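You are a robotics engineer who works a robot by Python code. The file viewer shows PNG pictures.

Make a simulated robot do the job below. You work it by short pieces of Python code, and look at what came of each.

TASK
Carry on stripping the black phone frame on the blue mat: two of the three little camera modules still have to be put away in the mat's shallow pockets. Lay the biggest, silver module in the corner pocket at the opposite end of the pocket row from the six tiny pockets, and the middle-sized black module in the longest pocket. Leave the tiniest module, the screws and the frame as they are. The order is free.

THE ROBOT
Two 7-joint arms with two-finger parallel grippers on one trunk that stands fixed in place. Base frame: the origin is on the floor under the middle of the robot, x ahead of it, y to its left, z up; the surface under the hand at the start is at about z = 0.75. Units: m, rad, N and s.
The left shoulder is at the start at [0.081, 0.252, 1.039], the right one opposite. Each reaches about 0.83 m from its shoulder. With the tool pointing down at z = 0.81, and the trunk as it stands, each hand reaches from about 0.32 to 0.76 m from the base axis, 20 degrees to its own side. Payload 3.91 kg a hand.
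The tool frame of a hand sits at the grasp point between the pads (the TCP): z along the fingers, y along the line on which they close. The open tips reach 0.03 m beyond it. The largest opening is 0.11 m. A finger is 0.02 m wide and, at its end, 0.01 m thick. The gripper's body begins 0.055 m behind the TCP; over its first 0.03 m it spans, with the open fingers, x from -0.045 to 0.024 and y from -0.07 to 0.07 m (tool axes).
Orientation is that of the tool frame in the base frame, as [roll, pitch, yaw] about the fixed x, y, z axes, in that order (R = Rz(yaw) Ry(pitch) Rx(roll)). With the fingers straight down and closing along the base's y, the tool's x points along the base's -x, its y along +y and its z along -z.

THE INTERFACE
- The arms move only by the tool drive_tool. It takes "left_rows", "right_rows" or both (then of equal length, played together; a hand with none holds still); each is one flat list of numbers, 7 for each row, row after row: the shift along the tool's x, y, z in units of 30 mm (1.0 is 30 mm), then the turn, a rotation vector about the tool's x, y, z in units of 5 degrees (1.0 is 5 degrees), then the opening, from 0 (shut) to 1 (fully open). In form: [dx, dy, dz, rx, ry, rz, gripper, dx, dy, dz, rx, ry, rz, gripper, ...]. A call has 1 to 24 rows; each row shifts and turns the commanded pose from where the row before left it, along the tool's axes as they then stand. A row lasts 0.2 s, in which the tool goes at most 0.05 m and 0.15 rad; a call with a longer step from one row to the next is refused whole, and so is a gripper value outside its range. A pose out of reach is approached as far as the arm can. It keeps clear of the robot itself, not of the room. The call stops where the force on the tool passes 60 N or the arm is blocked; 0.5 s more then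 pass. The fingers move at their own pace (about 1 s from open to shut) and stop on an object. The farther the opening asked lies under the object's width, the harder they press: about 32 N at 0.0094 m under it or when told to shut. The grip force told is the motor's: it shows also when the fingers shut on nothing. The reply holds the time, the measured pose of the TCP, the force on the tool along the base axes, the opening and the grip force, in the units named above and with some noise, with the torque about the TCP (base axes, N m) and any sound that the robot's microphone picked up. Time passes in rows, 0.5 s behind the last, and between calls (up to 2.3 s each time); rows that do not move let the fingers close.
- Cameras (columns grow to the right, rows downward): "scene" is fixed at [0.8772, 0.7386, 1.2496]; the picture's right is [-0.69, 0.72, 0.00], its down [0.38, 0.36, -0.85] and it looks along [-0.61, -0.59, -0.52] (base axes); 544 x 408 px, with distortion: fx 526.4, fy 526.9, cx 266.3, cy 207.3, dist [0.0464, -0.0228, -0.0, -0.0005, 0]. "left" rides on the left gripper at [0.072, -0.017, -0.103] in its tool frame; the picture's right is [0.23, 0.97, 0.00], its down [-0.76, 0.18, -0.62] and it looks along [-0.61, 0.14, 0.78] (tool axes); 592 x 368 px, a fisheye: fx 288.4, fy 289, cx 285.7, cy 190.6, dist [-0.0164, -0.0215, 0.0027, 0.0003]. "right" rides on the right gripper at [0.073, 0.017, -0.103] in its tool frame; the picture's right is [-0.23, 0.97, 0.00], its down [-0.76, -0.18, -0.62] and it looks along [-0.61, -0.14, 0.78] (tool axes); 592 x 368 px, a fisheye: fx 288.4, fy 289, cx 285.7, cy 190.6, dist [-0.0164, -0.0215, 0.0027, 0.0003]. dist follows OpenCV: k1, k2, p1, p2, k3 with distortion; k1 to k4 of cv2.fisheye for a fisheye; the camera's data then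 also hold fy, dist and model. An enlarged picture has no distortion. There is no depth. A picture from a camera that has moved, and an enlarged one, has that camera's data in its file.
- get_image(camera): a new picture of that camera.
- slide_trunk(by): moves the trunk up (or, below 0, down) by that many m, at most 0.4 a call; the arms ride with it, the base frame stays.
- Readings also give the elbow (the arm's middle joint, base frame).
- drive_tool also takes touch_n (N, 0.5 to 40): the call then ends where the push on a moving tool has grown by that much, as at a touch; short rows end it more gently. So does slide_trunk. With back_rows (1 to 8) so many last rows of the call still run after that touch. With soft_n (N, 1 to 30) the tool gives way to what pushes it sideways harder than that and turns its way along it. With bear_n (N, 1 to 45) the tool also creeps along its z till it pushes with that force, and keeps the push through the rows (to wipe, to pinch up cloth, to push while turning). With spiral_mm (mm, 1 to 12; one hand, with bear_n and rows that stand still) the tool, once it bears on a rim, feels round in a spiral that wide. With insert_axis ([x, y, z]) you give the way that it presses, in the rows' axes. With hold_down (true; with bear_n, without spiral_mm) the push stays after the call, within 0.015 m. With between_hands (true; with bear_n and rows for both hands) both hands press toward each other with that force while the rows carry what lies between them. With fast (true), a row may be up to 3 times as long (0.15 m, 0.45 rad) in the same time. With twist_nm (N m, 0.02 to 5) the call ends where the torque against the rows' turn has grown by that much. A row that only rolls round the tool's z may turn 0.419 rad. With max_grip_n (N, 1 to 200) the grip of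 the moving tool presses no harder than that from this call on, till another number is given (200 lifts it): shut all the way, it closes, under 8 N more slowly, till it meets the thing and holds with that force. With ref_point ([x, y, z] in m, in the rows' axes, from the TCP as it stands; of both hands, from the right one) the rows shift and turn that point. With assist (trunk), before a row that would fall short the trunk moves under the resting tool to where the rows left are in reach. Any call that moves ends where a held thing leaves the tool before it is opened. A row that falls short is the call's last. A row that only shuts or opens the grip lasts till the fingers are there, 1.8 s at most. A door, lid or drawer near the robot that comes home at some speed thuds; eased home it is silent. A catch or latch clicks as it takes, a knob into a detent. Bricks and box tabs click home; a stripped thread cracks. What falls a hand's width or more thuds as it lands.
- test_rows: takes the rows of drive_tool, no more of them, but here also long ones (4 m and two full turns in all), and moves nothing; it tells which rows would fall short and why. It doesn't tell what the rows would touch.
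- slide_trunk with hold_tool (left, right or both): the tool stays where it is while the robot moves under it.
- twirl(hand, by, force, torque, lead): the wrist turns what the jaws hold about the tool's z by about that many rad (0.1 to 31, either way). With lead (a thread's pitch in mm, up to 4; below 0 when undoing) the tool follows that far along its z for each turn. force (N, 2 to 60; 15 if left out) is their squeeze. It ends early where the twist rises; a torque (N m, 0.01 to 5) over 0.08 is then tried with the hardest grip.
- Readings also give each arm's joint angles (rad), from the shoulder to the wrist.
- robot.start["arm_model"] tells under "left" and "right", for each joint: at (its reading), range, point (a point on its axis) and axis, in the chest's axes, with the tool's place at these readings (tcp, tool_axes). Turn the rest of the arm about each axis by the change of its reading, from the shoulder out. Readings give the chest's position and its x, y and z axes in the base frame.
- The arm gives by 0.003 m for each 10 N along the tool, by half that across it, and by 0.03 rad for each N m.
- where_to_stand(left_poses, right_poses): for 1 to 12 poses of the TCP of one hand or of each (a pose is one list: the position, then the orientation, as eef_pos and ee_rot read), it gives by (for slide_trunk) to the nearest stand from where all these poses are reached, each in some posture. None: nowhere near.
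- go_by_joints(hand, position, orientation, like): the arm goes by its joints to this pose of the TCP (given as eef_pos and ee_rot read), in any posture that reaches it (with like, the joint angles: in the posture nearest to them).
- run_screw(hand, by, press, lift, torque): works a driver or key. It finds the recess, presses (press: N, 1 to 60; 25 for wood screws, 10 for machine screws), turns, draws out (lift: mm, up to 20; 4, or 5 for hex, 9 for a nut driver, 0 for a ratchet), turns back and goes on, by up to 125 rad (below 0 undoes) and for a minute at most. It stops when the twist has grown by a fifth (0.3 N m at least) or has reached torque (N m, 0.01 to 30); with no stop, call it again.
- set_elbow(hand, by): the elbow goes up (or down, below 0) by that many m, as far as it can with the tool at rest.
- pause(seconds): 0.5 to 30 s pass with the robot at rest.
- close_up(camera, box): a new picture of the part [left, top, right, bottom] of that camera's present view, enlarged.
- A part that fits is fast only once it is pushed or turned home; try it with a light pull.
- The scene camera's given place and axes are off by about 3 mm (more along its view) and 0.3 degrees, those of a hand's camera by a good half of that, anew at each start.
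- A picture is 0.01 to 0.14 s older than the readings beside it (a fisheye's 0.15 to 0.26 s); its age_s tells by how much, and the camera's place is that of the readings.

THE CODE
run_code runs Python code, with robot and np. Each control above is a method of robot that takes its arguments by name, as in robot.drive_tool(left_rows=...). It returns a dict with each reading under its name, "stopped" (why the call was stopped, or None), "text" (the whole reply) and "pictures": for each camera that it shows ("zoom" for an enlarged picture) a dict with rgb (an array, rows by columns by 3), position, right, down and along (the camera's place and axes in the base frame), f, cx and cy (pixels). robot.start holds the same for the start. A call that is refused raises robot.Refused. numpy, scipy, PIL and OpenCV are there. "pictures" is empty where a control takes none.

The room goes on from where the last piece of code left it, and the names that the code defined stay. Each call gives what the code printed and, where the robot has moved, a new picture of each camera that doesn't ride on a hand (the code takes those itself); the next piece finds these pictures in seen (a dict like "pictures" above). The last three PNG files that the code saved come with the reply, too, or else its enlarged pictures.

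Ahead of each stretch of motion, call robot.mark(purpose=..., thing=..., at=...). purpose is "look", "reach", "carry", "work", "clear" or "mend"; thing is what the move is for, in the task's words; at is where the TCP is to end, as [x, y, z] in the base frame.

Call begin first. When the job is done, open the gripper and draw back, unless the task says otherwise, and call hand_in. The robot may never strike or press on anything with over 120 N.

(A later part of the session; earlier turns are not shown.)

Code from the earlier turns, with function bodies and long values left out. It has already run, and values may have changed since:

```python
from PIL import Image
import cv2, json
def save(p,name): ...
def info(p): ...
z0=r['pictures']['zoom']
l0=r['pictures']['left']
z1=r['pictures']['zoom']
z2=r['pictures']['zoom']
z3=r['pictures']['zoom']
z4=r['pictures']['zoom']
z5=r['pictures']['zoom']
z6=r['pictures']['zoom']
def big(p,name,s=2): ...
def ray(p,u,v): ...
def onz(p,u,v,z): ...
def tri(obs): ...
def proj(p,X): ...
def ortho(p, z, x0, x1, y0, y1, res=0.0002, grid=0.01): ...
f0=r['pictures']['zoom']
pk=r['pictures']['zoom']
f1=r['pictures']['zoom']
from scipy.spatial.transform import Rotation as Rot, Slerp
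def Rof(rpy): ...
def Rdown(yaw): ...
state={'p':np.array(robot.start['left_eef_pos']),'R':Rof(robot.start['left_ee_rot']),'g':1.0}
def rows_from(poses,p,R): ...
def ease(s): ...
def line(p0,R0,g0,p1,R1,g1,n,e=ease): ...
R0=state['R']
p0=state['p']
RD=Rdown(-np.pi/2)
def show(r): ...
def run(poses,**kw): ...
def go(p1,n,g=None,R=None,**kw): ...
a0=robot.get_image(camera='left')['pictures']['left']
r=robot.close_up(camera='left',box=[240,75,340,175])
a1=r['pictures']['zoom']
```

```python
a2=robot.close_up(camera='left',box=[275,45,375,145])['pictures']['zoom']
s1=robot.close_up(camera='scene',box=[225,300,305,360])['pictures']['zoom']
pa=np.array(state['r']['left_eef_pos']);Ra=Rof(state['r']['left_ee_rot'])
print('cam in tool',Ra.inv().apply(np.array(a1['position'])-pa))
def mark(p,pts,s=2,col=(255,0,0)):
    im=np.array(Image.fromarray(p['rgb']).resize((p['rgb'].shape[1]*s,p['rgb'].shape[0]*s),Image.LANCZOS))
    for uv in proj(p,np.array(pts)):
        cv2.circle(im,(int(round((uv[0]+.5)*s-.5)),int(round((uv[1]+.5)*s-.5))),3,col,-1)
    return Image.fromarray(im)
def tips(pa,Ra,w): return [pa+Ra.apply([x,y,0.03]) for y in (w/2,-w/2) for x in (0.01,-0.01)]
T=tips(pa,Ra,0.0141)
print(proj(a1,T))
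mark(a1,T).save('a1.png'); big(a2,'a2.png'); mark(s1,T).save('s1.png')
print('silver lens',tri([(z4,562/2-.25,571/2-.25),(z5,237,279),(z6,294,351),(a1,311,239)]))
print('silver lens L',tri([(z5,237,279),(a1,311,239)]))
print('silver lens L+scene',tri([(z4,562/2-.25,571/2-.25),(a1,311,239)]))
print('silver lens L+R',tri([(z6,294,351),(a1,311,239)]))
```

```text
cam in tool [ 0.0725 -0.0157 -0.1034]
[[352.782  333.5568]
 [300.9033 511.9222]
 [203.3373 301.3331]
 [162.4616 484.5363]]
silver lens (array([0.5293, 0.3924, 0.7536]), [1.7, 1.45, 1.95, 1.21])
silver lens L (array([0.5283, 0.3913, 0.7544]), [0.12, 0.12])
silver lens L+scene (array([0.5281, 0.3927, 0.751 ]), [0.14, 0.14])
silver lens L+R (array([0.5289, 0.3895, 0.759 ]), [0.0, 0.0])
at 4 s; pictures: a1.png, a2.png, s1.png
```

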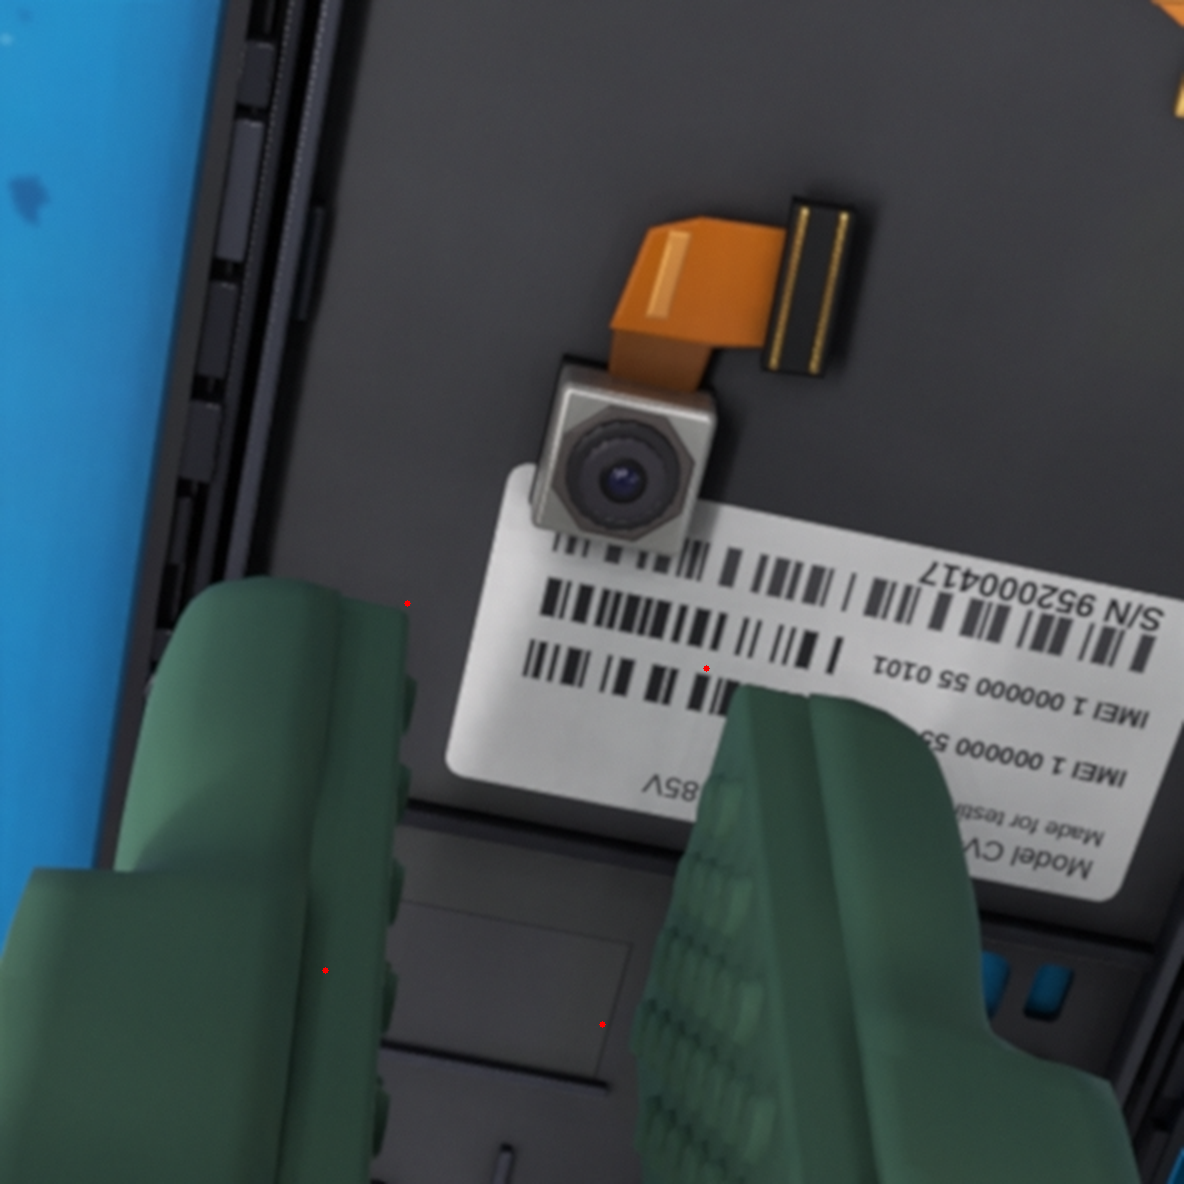

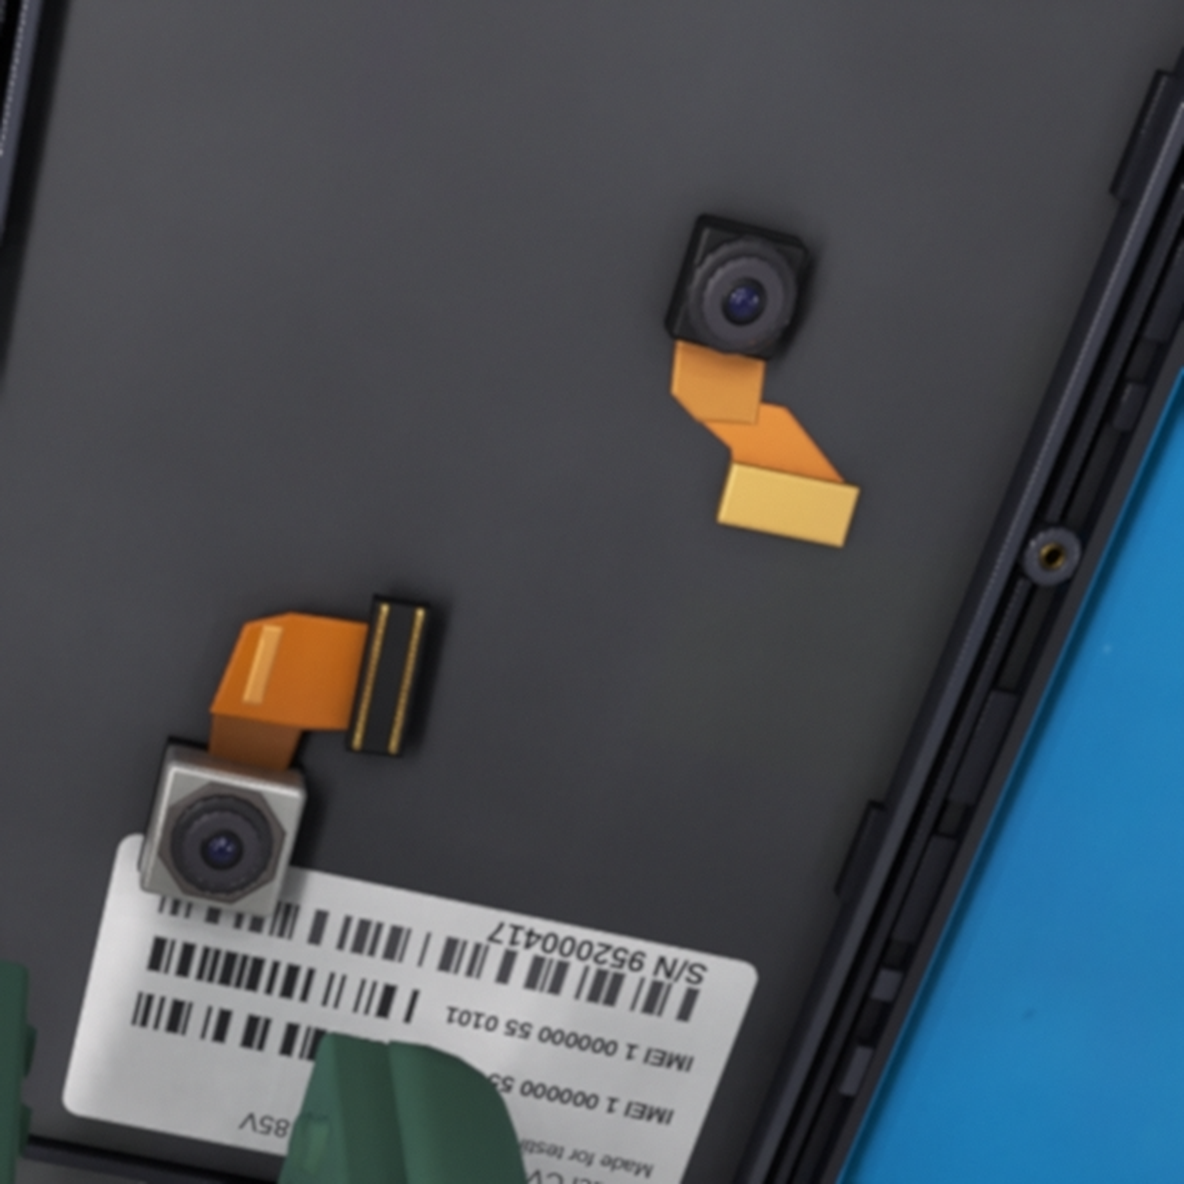

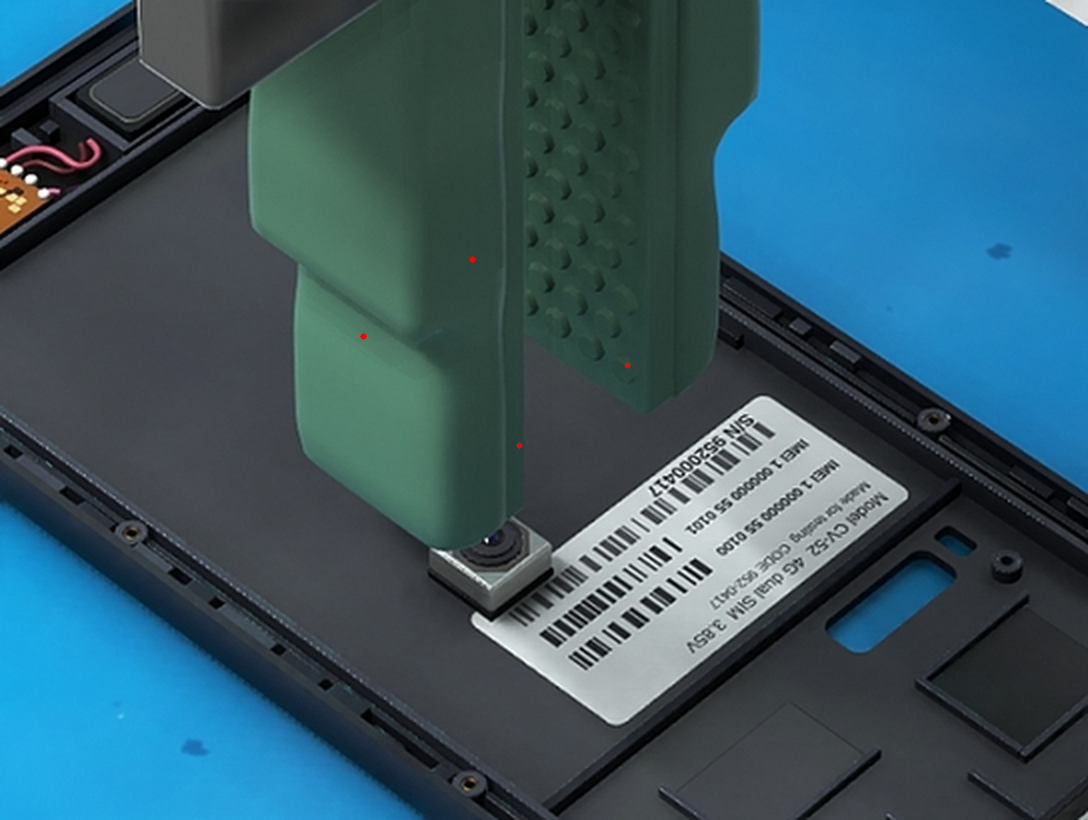

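```python
from scipy.optimize import least_squares
r=robot.get_image(camera='left'); print(r.keys()); print(r['text'][:300])
def camR(p):
    M=np.array([p['right'],p['down'],p['along']],float).T
    return Rot.from_matrix(M)
Rtc=Rof(robot.start['left_ee_rot']).inv()*camR(l0)
ptc=np.array([0.072,-0.017,-0.1033])
def toolpose(p):
    R=camR(p)*Rtc.inv(); return np.array(p['position'])-R.apply(ptc),R
print(toolpose(l0)[0],toolpose(a1)[0],toolpose(a1)[1].as_euler('xyz'))
def h(u,v): return (u/2-.25,v/2-.25)
CAM={}
def reg(c,**k):
    for n,p in k.items(): CAM[n]=(c,p)
reg('S',z1=z1,z4=z4,s1=s1,f0=f0,pk=pk,z2=z2,z0=z0); reg('L',z5=z5,f1=f1,a1=a1,a2=a2); reg('R',z6=z6,z3=z3)
OBS={
'slens':[('z4',*h(562,571)),('z5',237,279),('z6',294,351),('a1',*h(622,479)),('a2',*h(221,849))],
'blens':[('z4',*h(409,190)),('z6',189,313),('a2',*h(742,300))],
'i1':[('z4',*h(705,112)),('z6',243,229),('a2',*h(1051,555))],
'i2':[('z4',*h(79,565)),('s1',*h(131,532)),('z6',183,438),('z5',150,318)],
'i3':[('s1',*h(933,419)),('z6',408,190),('z5',306,173)],
'i4':[('s1',*h(468,783)),('z6',330,406),('z5',297,344)],
'speck':[('z1',221,385.5),('z5',352.5,413.5),('z6',346.5,476)],
'spot':[('s1',*h(194,747)),('a1',*h(29,198)),('z6',229,452),('z5',222,350)],
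'g1':[('z4',*h(596,209)),('a2',*h(858,487))],
'g2':[('z4',*h(627,228)),('a2',*h(843,546))],
'g3':[('z4',*h(558,284)),('a2',*h(718,521))],
'lab1':[('z4',*h(928,380)),('s1',*h(763,395)),('a2',*h(755,966)),('z5',250,178),('z6',331,225)],
'lab2':[('z4',*h(536,682)),('s1',*h(471,620)),('a1',*h(514,466)),('a2',*h(123,836))],
'lab3':[('s1',*h(617,725)),('a1',*h(449,772)),('a2',*h(67,1110))],
'lab4':[('s1',*h(911,495)),('a1',*h(1116,897))],
}
# (picture, picture giving the tool pose, width, side, x, u, v)
TIP=[('f1','f1',0.1102,1,0.01,149,115),('f1','f1',0.1102,1,-0.01,92,222),('z5','z5',0.1102,-1,-0.01,193,115),
('a1','a1',0.0138,1,0.01,*h(740,685)),('a1','a1',0.0138,-1,0.01,*h(405,612)),('s1','a1',0.0138,1,-0.01,*h(646,414)),
('f0','f1',0.1102,-1,-0.01,*h(150,486)),('f0','f1',0.1102,1,-0.01,*h(744,702))]
def corr(p,e):
    R=camR(p); R2=R*Rot.from_rotvec(e[3:]); q=dict(p); M=R2.as_matrix()
    q['position']=np.array(p['position'])+R.apply(e[:3]); q['right'],q['down'],q['along']=M[:,0],M[:,1],M[:,2]; return q
def solve(verbose=True):
    global E,PT,FG
    names=list(OBS); X0=[tri([(CAM[n][1],u,v) for n,u,v in OBS[k]])[0] for k in names]
    def un(x): return {'S':x[0:6],'L':x[6:12],'R':x[12:18]},x[18:21],x[21:].reshape(-1,3)
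    def res(x):
        E,fg,X=un(x); C={n:corr(p,E[c]) for n,(c,p) in CAM.items()}; o=[]
        def add(n,P,u,v,s):
            d=np.linalg.norm(P-C[n]['position']); sig=np.hypot(0.7,s*C[n]['f']/d)
            o.extend((proj(C[n],P)[0]-[u,v])/sig)
        for k,P in zip(names,X):
            for n,u,v in OBS[k]: add(n,P,u,v,0.0002)
        for n,m,w,s,xx,u,v in TIP:
            p,R=toolpose(CAM[m][1]); add(n,p+R.apply([np.sign(xx)*(0.01+fg[0]),s*(w/2+fg[1]),0.03+fg[2]]),u,v,0.0003)
        o.extend(E['S']/[.003,.003,.005,.005,.005,.005]);o.extend(E['L']/[.0017,.0017,.0028,.003,.003,.003]);o.extend(E['R']/[.0017,.0017,.0028,.003,.003,.003])
        o.extend((fg-[0,0.0005,0])/[.0005,.0007,.0005])
        return np.array(o)
    s=least_squares(res,np.r_[np.zeros(21),np.ravel(X0)],x_scale=0.001,loss='soft_l1')
    E,FG,X=un(s.x); PT=dict(zip(names,X)); sd=np.sqrt(np.diag(np.linalg.inv(s.jac.T@s.jac)))
    if verbose:
        print('cost',s.cost,'maxres',np.abs(s.fun).max()); print({k:v*1000 for k,v in E.items()},FG*1000)
        for k,P,d in zip(names,X,sd[21:].reshape(-1,3)): print(k,P,d*1000)
solve()
```

```text
dict_keys(['stopped', 'text', 'taken', 'pictures'])
taken
[0.3355 0.4946 0.9913] [0.5314 0.3974 0.8119] [-3.1394  0.0029 -1.5737]
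cost 21.4034402847256 maxres 3.383930374939451
{'S': array([ 0.5129, -5.2986,  0.9894, -0.6552, -3.6806, -0.0802]), 'L': array([ 1.2414, -0.419 , -2.1294, -1.6231, -4.0631,  0.5883]), 'R': array([-4.154 , -0.0863, -2.611 ,  0.4963,  0.3657, -1.5073])} [-0.211   0.9641  0.125 ]
slens [0.528  0.39   0.7557] [0.2254 0.3231 0.8843]
blens [0.5083 0.3543 0.7551] [0.2792 0.3053 0.9177]
i1 [0.4865 0.3636 0.7544] [0.3201 0.3312 0.9093]
i2 [0.5502 0.3638 0.7544] [0.2782 0.377  0.9126]
i3 [0.4863 0.4085 0.7541] [0.3272 0.363  0.829 ]
i4 [0.55   0.4086 0.7542] [0.2814 0.3579 0.8722]
speck [0.5797 0.4269 0.7495] [0.3208 0.3962 0.907 ]
spot [0.5615 0.3844 0.7497] [0.2398 0.3331 0.9056]
g1 [0.4976 0.363  0.7516] [0.3558 0.321  0.9634]
g2 [0.4973 0.3661 0.7518] [0.3254 0.3095 0.9382]
g3 [0.5048 0.3664 0.7516] [0.313  0.3123 0.9401]
lab1 [0.4928 0.3922 0.751 ] [0.2835 0.3085 0.8554]
lab2 [0.5335 0.3925 0.751 ] [0.2189 0.3116 0.8602]
lab3 [0.5332 0.4116 0.7511] [0.2234 0.3424 0.856 ]
lab4 [0.4921 0.4113 0.7505] [0.3133 0.3412 0.8601]
at 4 s; pictures: none, as the robot has not moved
```

```python
def C(n): return corr(CAM[n][1],E[CAM[n][0]])
Image.fromarray(ortho(C('a1'),0.7548,0.505,0.555,0.365,0.415,res=0.00006,grid=0.005)).save('o1.png')
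Image.fromarray(ortho(C('a2'),0.7530,0.483,0.535,0.335,0.390,res=0.00006,grid=0.005)).save('o2.png')
Image.fromarray(ortho(C('z0'),0.7505,0.57,0.65,0.18,0.43,res=0.0002,grid=0.01)).save('o0.png')
for nm,a,b in [('conn1',(488,418),(851,210)),('conn2',(585,476),(824,374)),('top corner',(563,641),(535,522)),('top corner2',(481,585),(568,385)),('top corner3',(646,583),(682,550)),('flex',(426,521),(648,228))]:
    print(nm,tri([(C('z4'),*h(*a)),(C('a1'),*h(*b))]))
```

```text
conn1 (array([0.5198, 0.3741, 0.754 ]), [0.06, 0.06])
conn2 (array([0.5188, 0.3828, 0.7535]), [0.02, 0.02])
top corner (array([0.532 , 0.3938, 0.7549]), [0.0, 0.0])
top corner2 (array([0.5321, 0.3859, 0.7548]), [0.1, 0.1])
top corner3 (array([0.5238, 0.3938, 0.7544]), [0.02, 0.02])
flex (array([0.5296, 0.3776, 0.7532]), [0.12, 0.12])
at 4 s; pictures: o1.png, o2.png, o0.png
```

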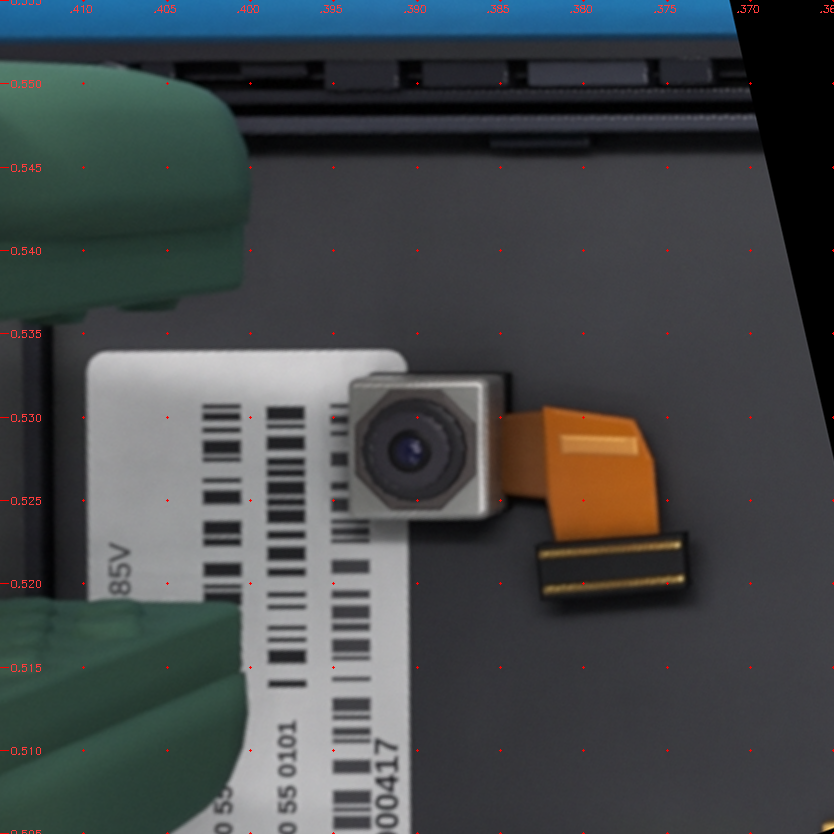

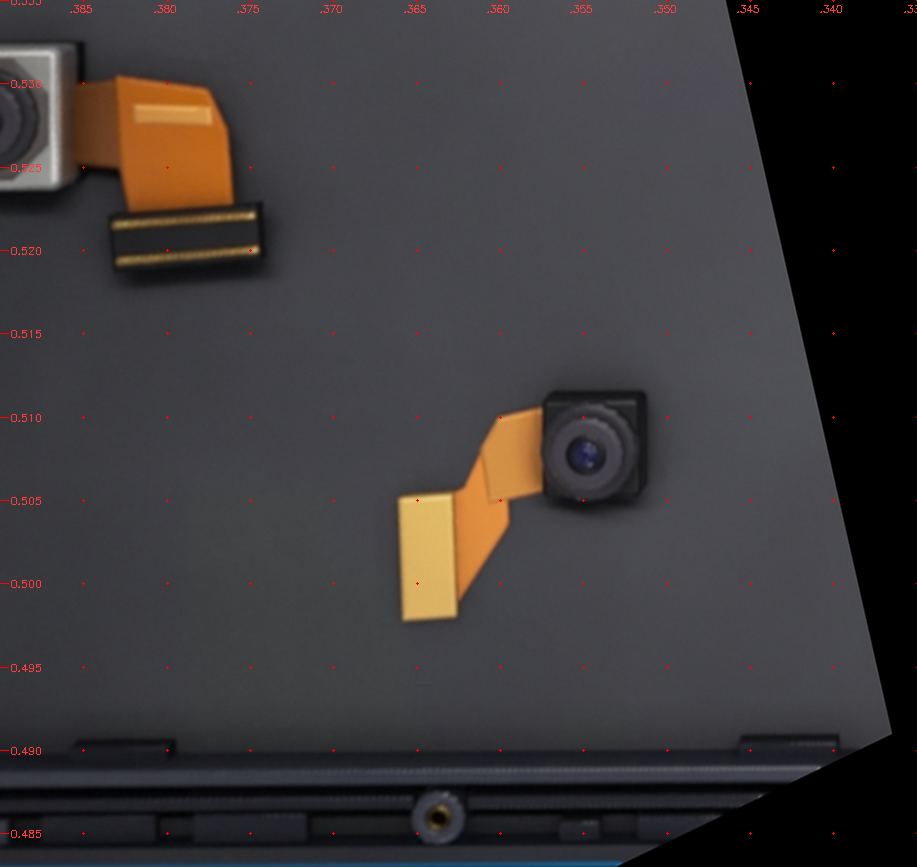

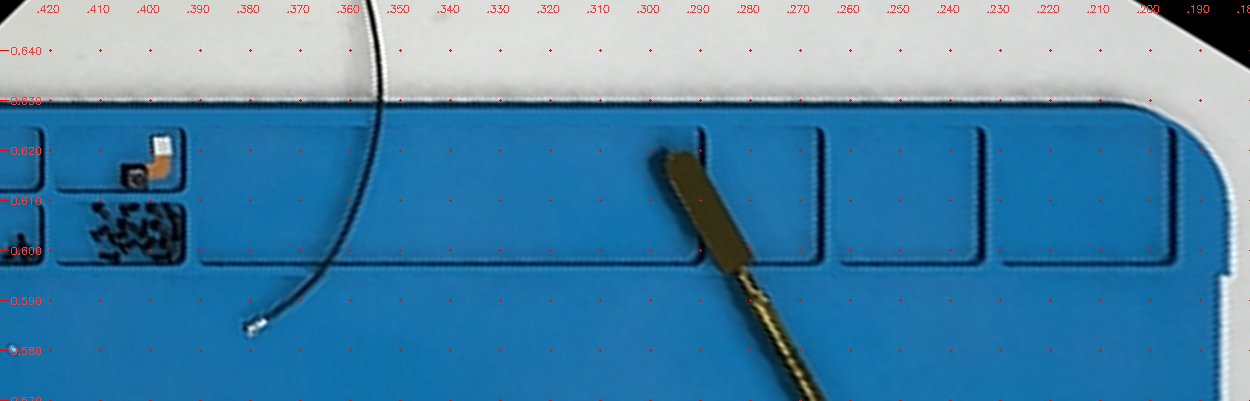

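```python
def sync(p):
    q,R=toolpose(p); state['p']=q; state['R']=R; return q
sync(a1)
robot.mark(purpose='reach',thing='silver camera module',at=[0.5278,0.3945,0.782])
r=go([0.5278,0.3945,0.790],6,g=0.013/0.11,R=RD)
b1=robot.close_up(camera='left',box=[240,85,340,185])['pictures']['zoom']
s2=robot.close_up(camera='scene',box=[235,308,295,353])['pictures']['zoom']
q,R=toolpose(b1); print(q,R.as_euler('xyz'))
reg('L',b1=b1); reg('S',s2=s2)
T=tips(q,R,r['left_gripper_width']+2*FG[1])
mark(C('b1'),T+[PT['slens'],PT['lab2'],PT['lab1']]).save('b1.png'); mark(C('s2'),T).save('s2.png')
```

```text
stopped None pos [0.5286, 0.3945, 0.7919] rot [3.137, 0.003, -1.571] F [-0.7, 0.1, 0.1] w 0.0133 grip 0.0
[0.5284 0.394  0.7908] [ 3.1408  0.0001 -1.5684]
at 6 s; pictures: scene, b1.png, s2.png
```

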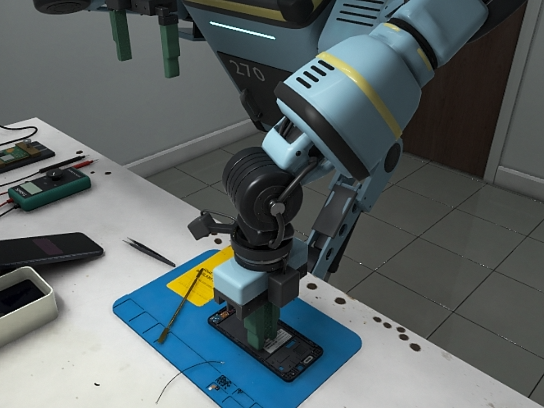

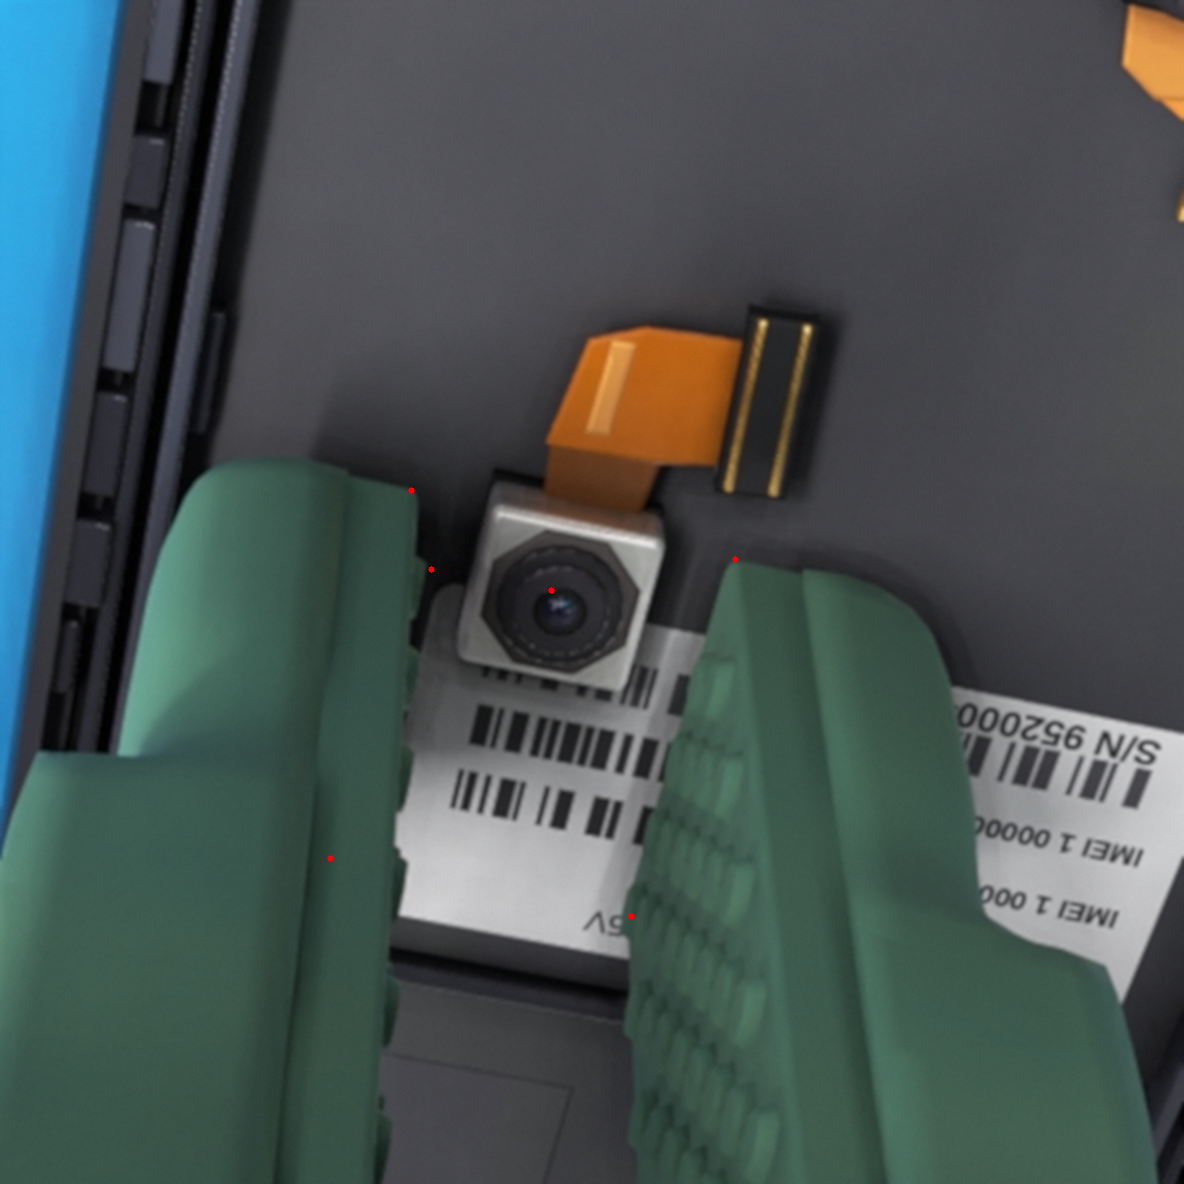

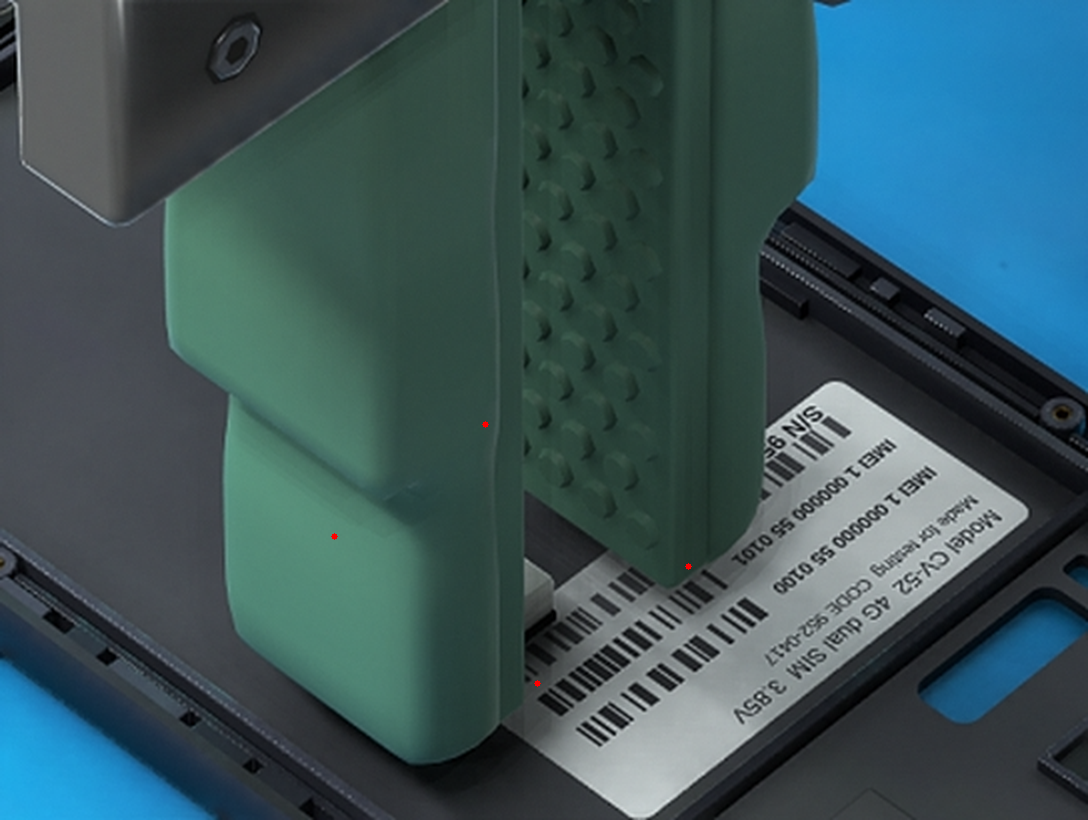

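```python
POSE={'z5':'p0','f1':'p0','a1':'pa','a2':'pa','b1':'pb'}
READ={'p0':np.array(robot.start['left_eef_pos']),'pb':np.array(r['left_eef_pos'])}
OBS['slens'].append(('b1',*h(560,607)))
OBS['lab2'].append(('b1',*h(440,587)))
OBS['lab1'].append(('s2',*h(834,381)))
OBS['lab4'].append(('s2',*h(1029,514)))
OBS['i3'].append(('s2',*h(1062,414)))
OBS['c1']=[('z4',*h(488,420)),('a1',*h(845,212)),('a2',*h(421,609)),('b1',*h(808,325))]
OBS['c2']=[('z4',*h(577,476)),('a1',*h(815,372)),('a2',*h(394,752)),('b1',*h(774,495))]
OBS['fl']=[('z4',*h(426,521)),('a1',*h(648,228)),('a2',*h(244,623)),('b1',*h(588,339))]
OBS['fl2']=[('z4',*h(476,572)),('a1',*h(611,328)),('a2',*h(211,713)),('b1',*h(546,442))]
TIP+=[('b1','b1',0.0132,1,0.01,*h(733,560)),('b1','b1',0.0132,-1,0.01,*h(414,490)),('s2','b1',0.0132,1,-0.01,*h(672,588))]
def shift(p,d):
    q0,R0=toolpose(p); dR=Rot.from_rotvec(d[3:]); q=dict(p); M=(dR*camR(p)).as_matrix()
    q['position']=q0+d[:3]+dR.apply(np.array(p['position'])-q0); q['right'],q['down'],q['along']=M[:,0],M[:,1],M[:,2]; return q
def solve(verbose=True):
    global E,PT,FG,D
    names=list(OBS); X0=[tri([(CAM[n][1],u,v) for n,u,v in OBS[k]])[0] for k in names]
    ps=sorted(set(POSE.values())); m=21+6*len(ps)
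    def un(x): return {'S':x[0:6],'L':x[6:12],'R':x[12:18]},x[18:21],dict(zip(ps,x[21:m].reshape(-1,6))),x[m:].reshape(-1,3)
    def res(x):
        E,fg,D,X=un(x); B={n:(shift(p,D[POSE[n]]) if n in POSE else p) for n,(c,p) in CAM.items()}
        Cc={n:corr(B[n],E[c]) for n,(c,p) in CAM.items()}; o=[]
        def add(n,P,u,v,s):
            d=np.linalg.norm(P-Cc[n]['position']); sig=np.hypot(0.7,s*Cc[n]['f']/d)
            o.extend((proj(Cc[n],P)[0]-[u,v])/sig)
        for k,P in zip(names,X):
            for n,u,v in OBS[k]: add(n,P,u,v,0.00012)
        for n,mm,w,s,xx,u,v in TIP:
            p,R=toolpose(B[mm]); add(n,p+R.apply([np.sign(xx)*(0.01+fg[0]),s*(w/2+fg[1]),0.03+fg[2]]),u,v,0.00025)
        o.extend(E['S']/[.003,.003,.005,.005,.005,.005]);o.extend(E['L']/[.0017,.0017,.0028,.003,.003,.003]);o.extend(E['R']/[.002,.002,.003,.004,.004,.004])
        for k in ps: o.extend(D[k]/[.0006,.0006,.0006,.002,.002,.002])
        o.extend((fg-[0,0.0005,0])/[.0005,.0007,.0005])
        return np.array(o)
    s=least_squares(res,np.r_[np.zeros(m),np.ravel(X0)],x_scale=0.001,loss='soft_l1')
    E,FG,D,X=un(s.x); PT=dict(zip(names,X)); cov=np.linalg.inv(s.jac.T@s.jac); sd=np.sqrt(np.diag(cov))
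    if verbose:
        print('cost',s.cost,'maxres',np.abs(s.fun).max()); print({k:v*1000 for k,v in E.items()},FG*1000)
        for k in ps:
            n=[n for n in POSE if POSE[n]==k][0]; print(k,D[k]*1000,toolpose(shift(CAM[n][1],D[k]))[0])
        for k,P,d in zip(names,X,sd[m:].reshape(-1,3)): print(k,P,d*1000)
def C(n):
    c,p=CAM[n]
    if n in POSE: p=shift(p,D[POSE[n]])
    return corr(p,E[c])
solve()
```

```text
cost 30.71070925866058 maxres 4.384291304590262
{'S': array([ 0.9001, -4.9028,  3.3525,  0.1203, -3.7767, -0.5575]), 'L': array([ 1.0895, -0.2741, -1.6619, -0.5207, -3.007 ,  0.3839]), 'R': array([-2.6186,  0.1192, -2.0403,  1.5401,  0.4952, -1.9892])} [-0.2479  0.8201  0.1122]
p0 [ 0.4031 -0.2732  0.0251 -1.0373 -0.6877  0.5985] [0.3359 0.4943 0.9913]
pa [-0.3854  0.4886  0.2315 -0.0466  0.6169 -3.3287] [0.5311 0.3979 0.8121]
pb [ 0.1464  0.0373 -0.4639 -0.0496 -0.0911 -0.1371] [0.5285 0.394  0.7904]
slens [0.5277 0.3902 0.7567] [0.4763 0.5052 0.8077]
blens [0.508  0.3549 0.7562] [0.4935 0.5226 0.8296]
i1 [0.4863 0.364  0.7554] [0.496  0.5172 0.8294]
i2 [0.5497 0.3642 0.7553] [0.5189 0.5602 0.8301]
i3 [0.486  0.4087 0.7551] [0.4857 0.4994 0.7878]
i4 [0.5496 0.4089 0.7552] [0.5148 0.5184 0.8036]
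speck [0.5791 0.4271 0.7505] [0.5609 0.5468 0.8335]
spot [0.5609 0.3846 0.7506] [0.5121 0.5251 0.819 ]
g1 [0.4974 0.3634 0.7528] [0.5075 0.5177 0.8462]
g2 [0.4972 0.3666 0.7529] [0.4988 0.5131 0.836 ]
g3 [0.5045 0.3669 0.7526] [0.5058 0.5171 0.8395]
lab1 [0.4926 0.3925 0.752 ] [0.4818 0.4955 0.8005]
lab2 [0.5331 0.3928 0.752 ] [0.4787 0.5    0.7912]
lab3 [0.5328 0.4118 0.752 ] [0.488  0.5046 0.8013]
lab4 [0.4921 0.4115 0.7516] [0.4982 0.5009 0.8092]
c1 [0.5198 0.3746 0.755 ] [0.4799 0.5039 0.8062]
c2 [0.519  0.383  0.7549] [0.4762 0.5001 0.7989]
fl [0.5293 0.3779 0.7542] [0.4808 0.5056 0.8044]
fl2 [0.5299 0.3835 0.7537] [0.4793 0.504  0.8014]
at 6 s; pictures: none, as the robot has not moved
```

```python
state['p']=np.array([0.5285,0.3941,0.7904]); state['R']=RD
r=go([0.5277,0.3946,0.7830],5,touch_n=2.5)
c1=robot.close_up(camera='left',box=[240,85,340,185])['pictures']['zoom']
s3=robot.close_up(camera='scene',box=[235,313,295,358])['pictures']['zoom']
q,R=toolpose(c1); print(q,R.as_euler('xyz'))
reg('L',c1=c1); reg('S',s3=s3)
T=tips(q,R,r['left_gripper_width']+2*FG[1])
mark(C('c1'),T+[PT['slens'],PT['lab2'],PT['c1']]).save('b1.png'); mark(C('s3'),T).save('s2.png')
```

```text
stopped None pos [0.5271, 0.3964, 0.7837] rot [3.137, 0.003, -1.571] F [-0.2, -0.5, 0.1] w 0.0133 grip 0.1
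[0.5272 0.3952 0.7838] [ 3.1402  0.0015 -1.5696]
at 7 s; pictures: scene, b1.png, s2.png
```

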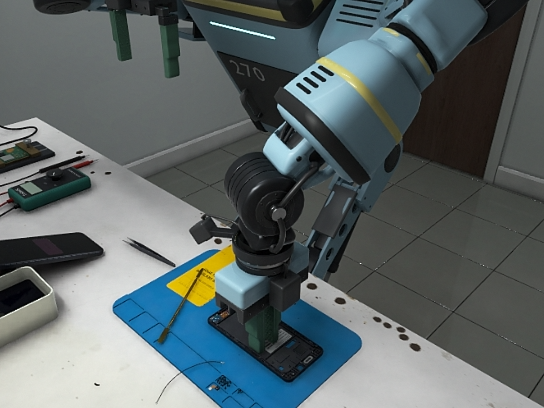

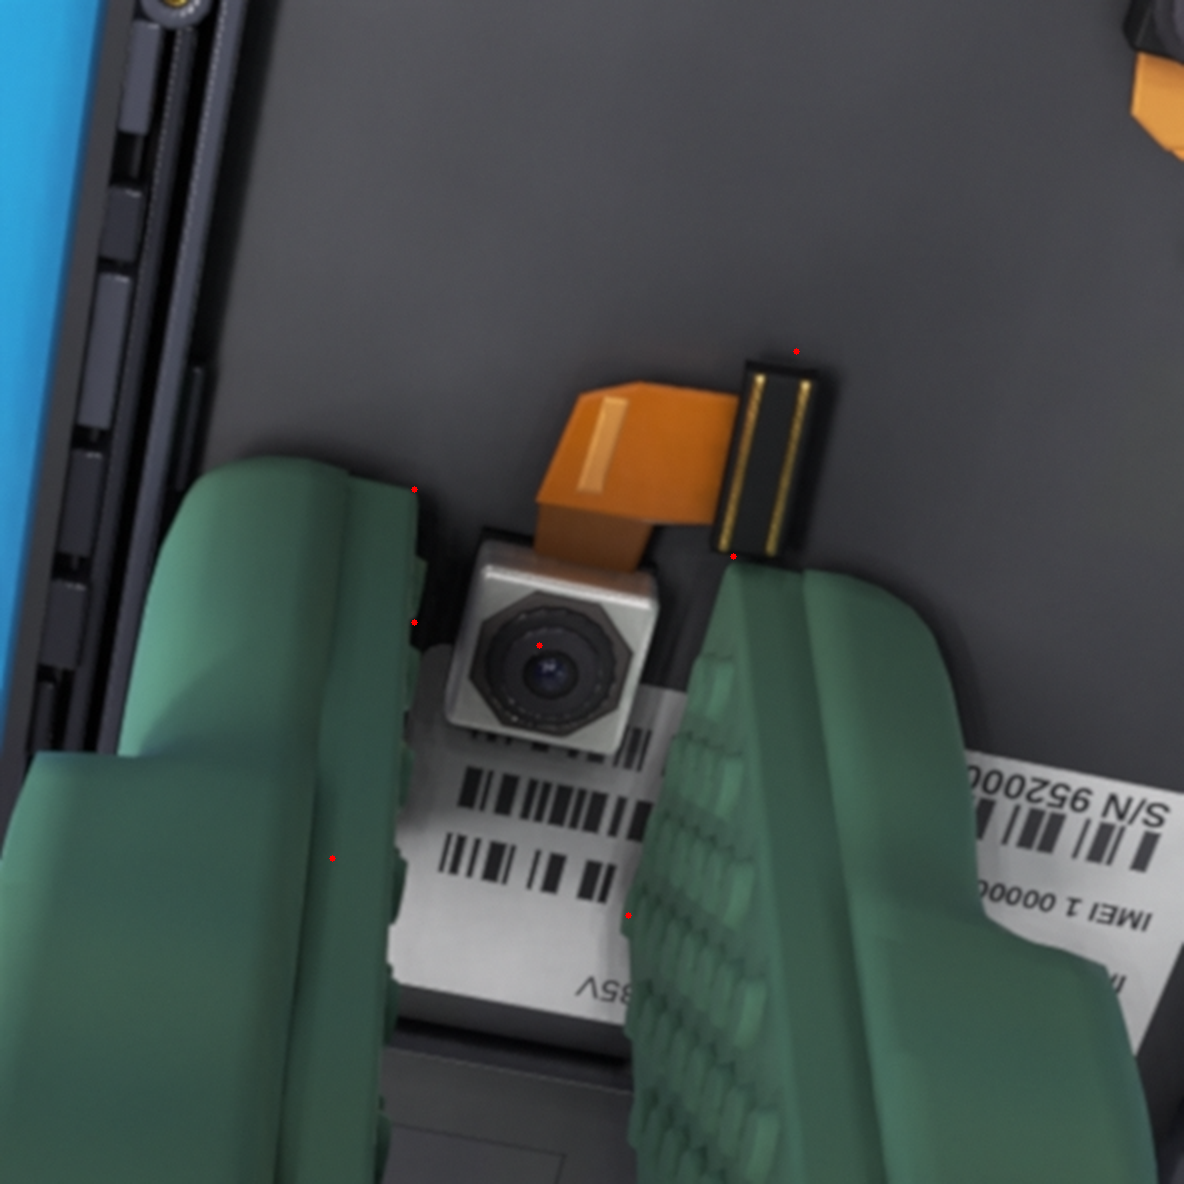

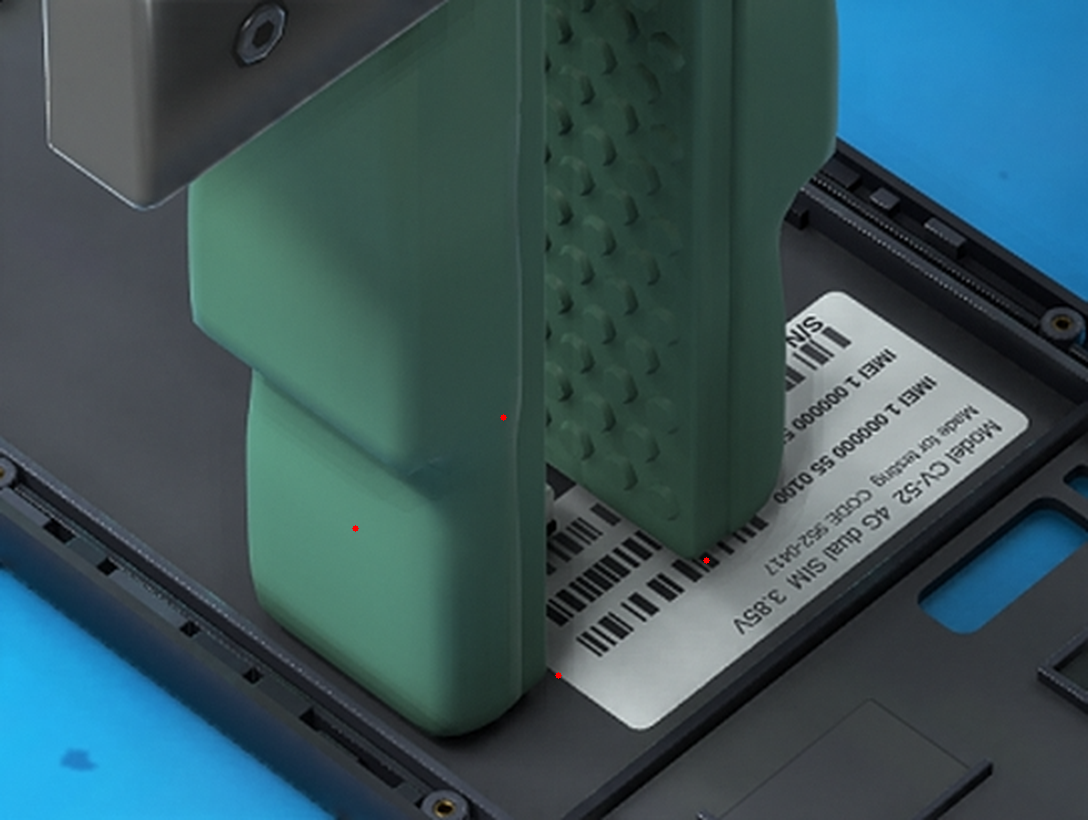

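```python
POSE['c1']='pc'
OBS['slens'].append(('c1',*h(550,671)))
OBS['lab1'].append(('s3',*h(834,291))); OBS['lab4'].append(('s3',*h(1029,424))); OBS['lab3'].append(('s3',*h(640,730)))
OBS['i3'].append(('s3',*h(1062,324))); OBS['i4'].append(('s3',*h(444,807)))
OBS['c1'].append(('c1',*h(806,384))); OBS['c2'].append(('c1',*h(771,555)))
OBS['fl'].append(('c1',*h(580,395))); OBS['fl2'].append(('c1',*h(537,500)))
TIP+=[('c1','c1',0.0132,1,0.01,*h(733,560)),('c1','c1',0.0132,-1,0.01,*h(414,490)),('s3','c1',0.0132,1,-0.01,*h(695,562)),('s3','c1',0.0132,-1,-0.01,*h(546,673))]
solve()
```

```text
cost 37.50729768417823 maxres 5.102684444150336
{'S': array([ 0.4432, -4.2239,  3.6513,  1.0778, -2.7915, -1.039 ]), 'L': array([ 0.9492, -0.3699, -1.6776, -0.7816, -2.4346,  0.2386]), 'R': array([-2.1646,  0.0375, -2.0747,  1.935 ,  0.362 , -1.8458])} [-0.1762  0.8207  0.0996]
p0 [ 0.3367 -0.1711  0.0482 -0.9509 -0.6746  0.4763] [0.3358 0.4944 0.9913]
pa [-0.6191  0.8269  0.3073 -0.0895  0.4785 -5.012 ] [0.5308 0.3983 0.8122]
pb [-0.0954  0.3507 -0.284  -0.0185  0.057  -0.3538] [0.5283 0.3943 0.7905]
pc [ 0.4816 -0.703  -0.1907  0.1783 -0.2577  0.8701] [0.5277 0.3945 0.7836]
slens [0.5275 0.3905 0.7569] [0.4377 0.5381 0.705 ]
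blens [0.5078 0.3552 0.7564] [0.4569 0.5544 0.7251]
i1 [0.4862 0.3643 0.7556] [0.4595 0.5446 0.7252]
i2 [0.5495 0.3645 0.7555] [0.4809 0.5925 0.7259]
i3 [0.4858 0.409  0.7553] [0.4503 0.5239 0.6921]
i4 [0.5494 0.4091 0.7554] [0.4719 0.547  0.6977]
speck [0.5789 0.4273 0.7507] [0.5208 0.5771 0.732 ]
spot [0.5607 0.3849 0.7508] [0.4716 0.5601 0.7128]
g1 [0.4972 0.3637 0.753 ] [0.4711 0.5476 0.7411]
g2 [0.497  0.3669 0.7531] [0.4634 0.5438 0.7321]
g3 [0.5044 0.3672 0.7529] [0.4717 0.5487 0.7358]
lab1 [0.4925 0.3928 0.7522] [0.4461 0.5249 0.6966]
lab2 [0.5329 0.393  0.7521] [0.4409 0.534  0.6846]
lab3 [0.5327 0.412  0.7522] [0.4517 0.5305 0.6874]
lab4 [0.4921 0.4117 0.7518] [0.4763 0.5324 0.7156]
c1 [0.5196 0.3749 0.7553] [0.4408 0.5376 0.6997]
c2 [0.5189 0.3833 0.7551] [0.438  0.5334 0.694 ]
fl [0.5291 0.3781 0.7544] [0.4413 0.5392 0.6969]
fl2 [0.5297 0.3838 0.7538] [0.4401 0.5373 0.6951]
at 7 s; pictures: none, as the robot has not moved
```

```python
state['p']=np.array([0.5277,0.3945,0.7835])
p1=np.array([0.5276,0.3945,0.7832])
r=run([(p1,RD,0.0132/0.11),(p1,RD,0.0),(p1,RD,0.0),(p1,RD,0.0)],max_grip_n=6)
print(r['text'])
d1=robot.close_up(camera='left',box=[240,85,340,185])['pictures']['zoom']
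s4=robot.close_up(camera='scene',box=[235,313,295,358])['pictures']['zoom']
print(toolpose(d1)[0]); big(d1,'b1.png'); big(s4,'s2.png')
```

```text
stopped None pos [0.527, 0.3949, 0.7828] rot [3.137, 0.003, -1.571] F [0.3, -0.2, 0.0] w 0.0076 grip 21.0
t: 8.1
left_eef_pos: [0.527, 0.3949, 0.7828]
left_ee_rot: [3.137, 0.003, -1.571]
left_force: [0.3, -0.2, 0.0]
left_mean force: [0.25, 0.13, -0.06]
left_wrist_torque: [0.0, -0.02, -0.02]
left_gripper_width: 0.0076
left_grasp_force: 21.0
left_joint angles: [-0.354, 2.372, 0.368, 1.67, 2.063, -0.873, 2.012]
left_elbow: [0.2965, 0.4738, 1.1613]
right_eef_pos: [0.4267, 0.0553, 1.0442]
right_ee_rot: [-3.141, -0.001, 3.14]
right_force: [-0.3, 0.9, -0.2]
right_mean force: [0.14, 0.29, 0.05]
right_wrist_torque: [-0.01, -0.03, -0.02]
right_gripper_width: 0.1099
right_grasp_force: 0.1
right_joint angles: [2.316, -0.007, -1.143, 1.527, 1.724, -1.998, 1.604]
right_elbow: [0.4071, -0.2201, 1.1053]
left joints allow a turn about the tool's z of: [5.061, -1.047]
trunk travel left (down, up): [-0.3, 0.214]
chest position: [0.0624, -0.0001, 1.0496]
chest axes: [[0.8326, 0.0, -0.5539], [0.0, 1.0, 0.0], [0.5539, 0.0, 0.8326]]
[0.528  0.3951 0.7833]
at 8 s; pictures: scene, b1.png, s2.png
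```

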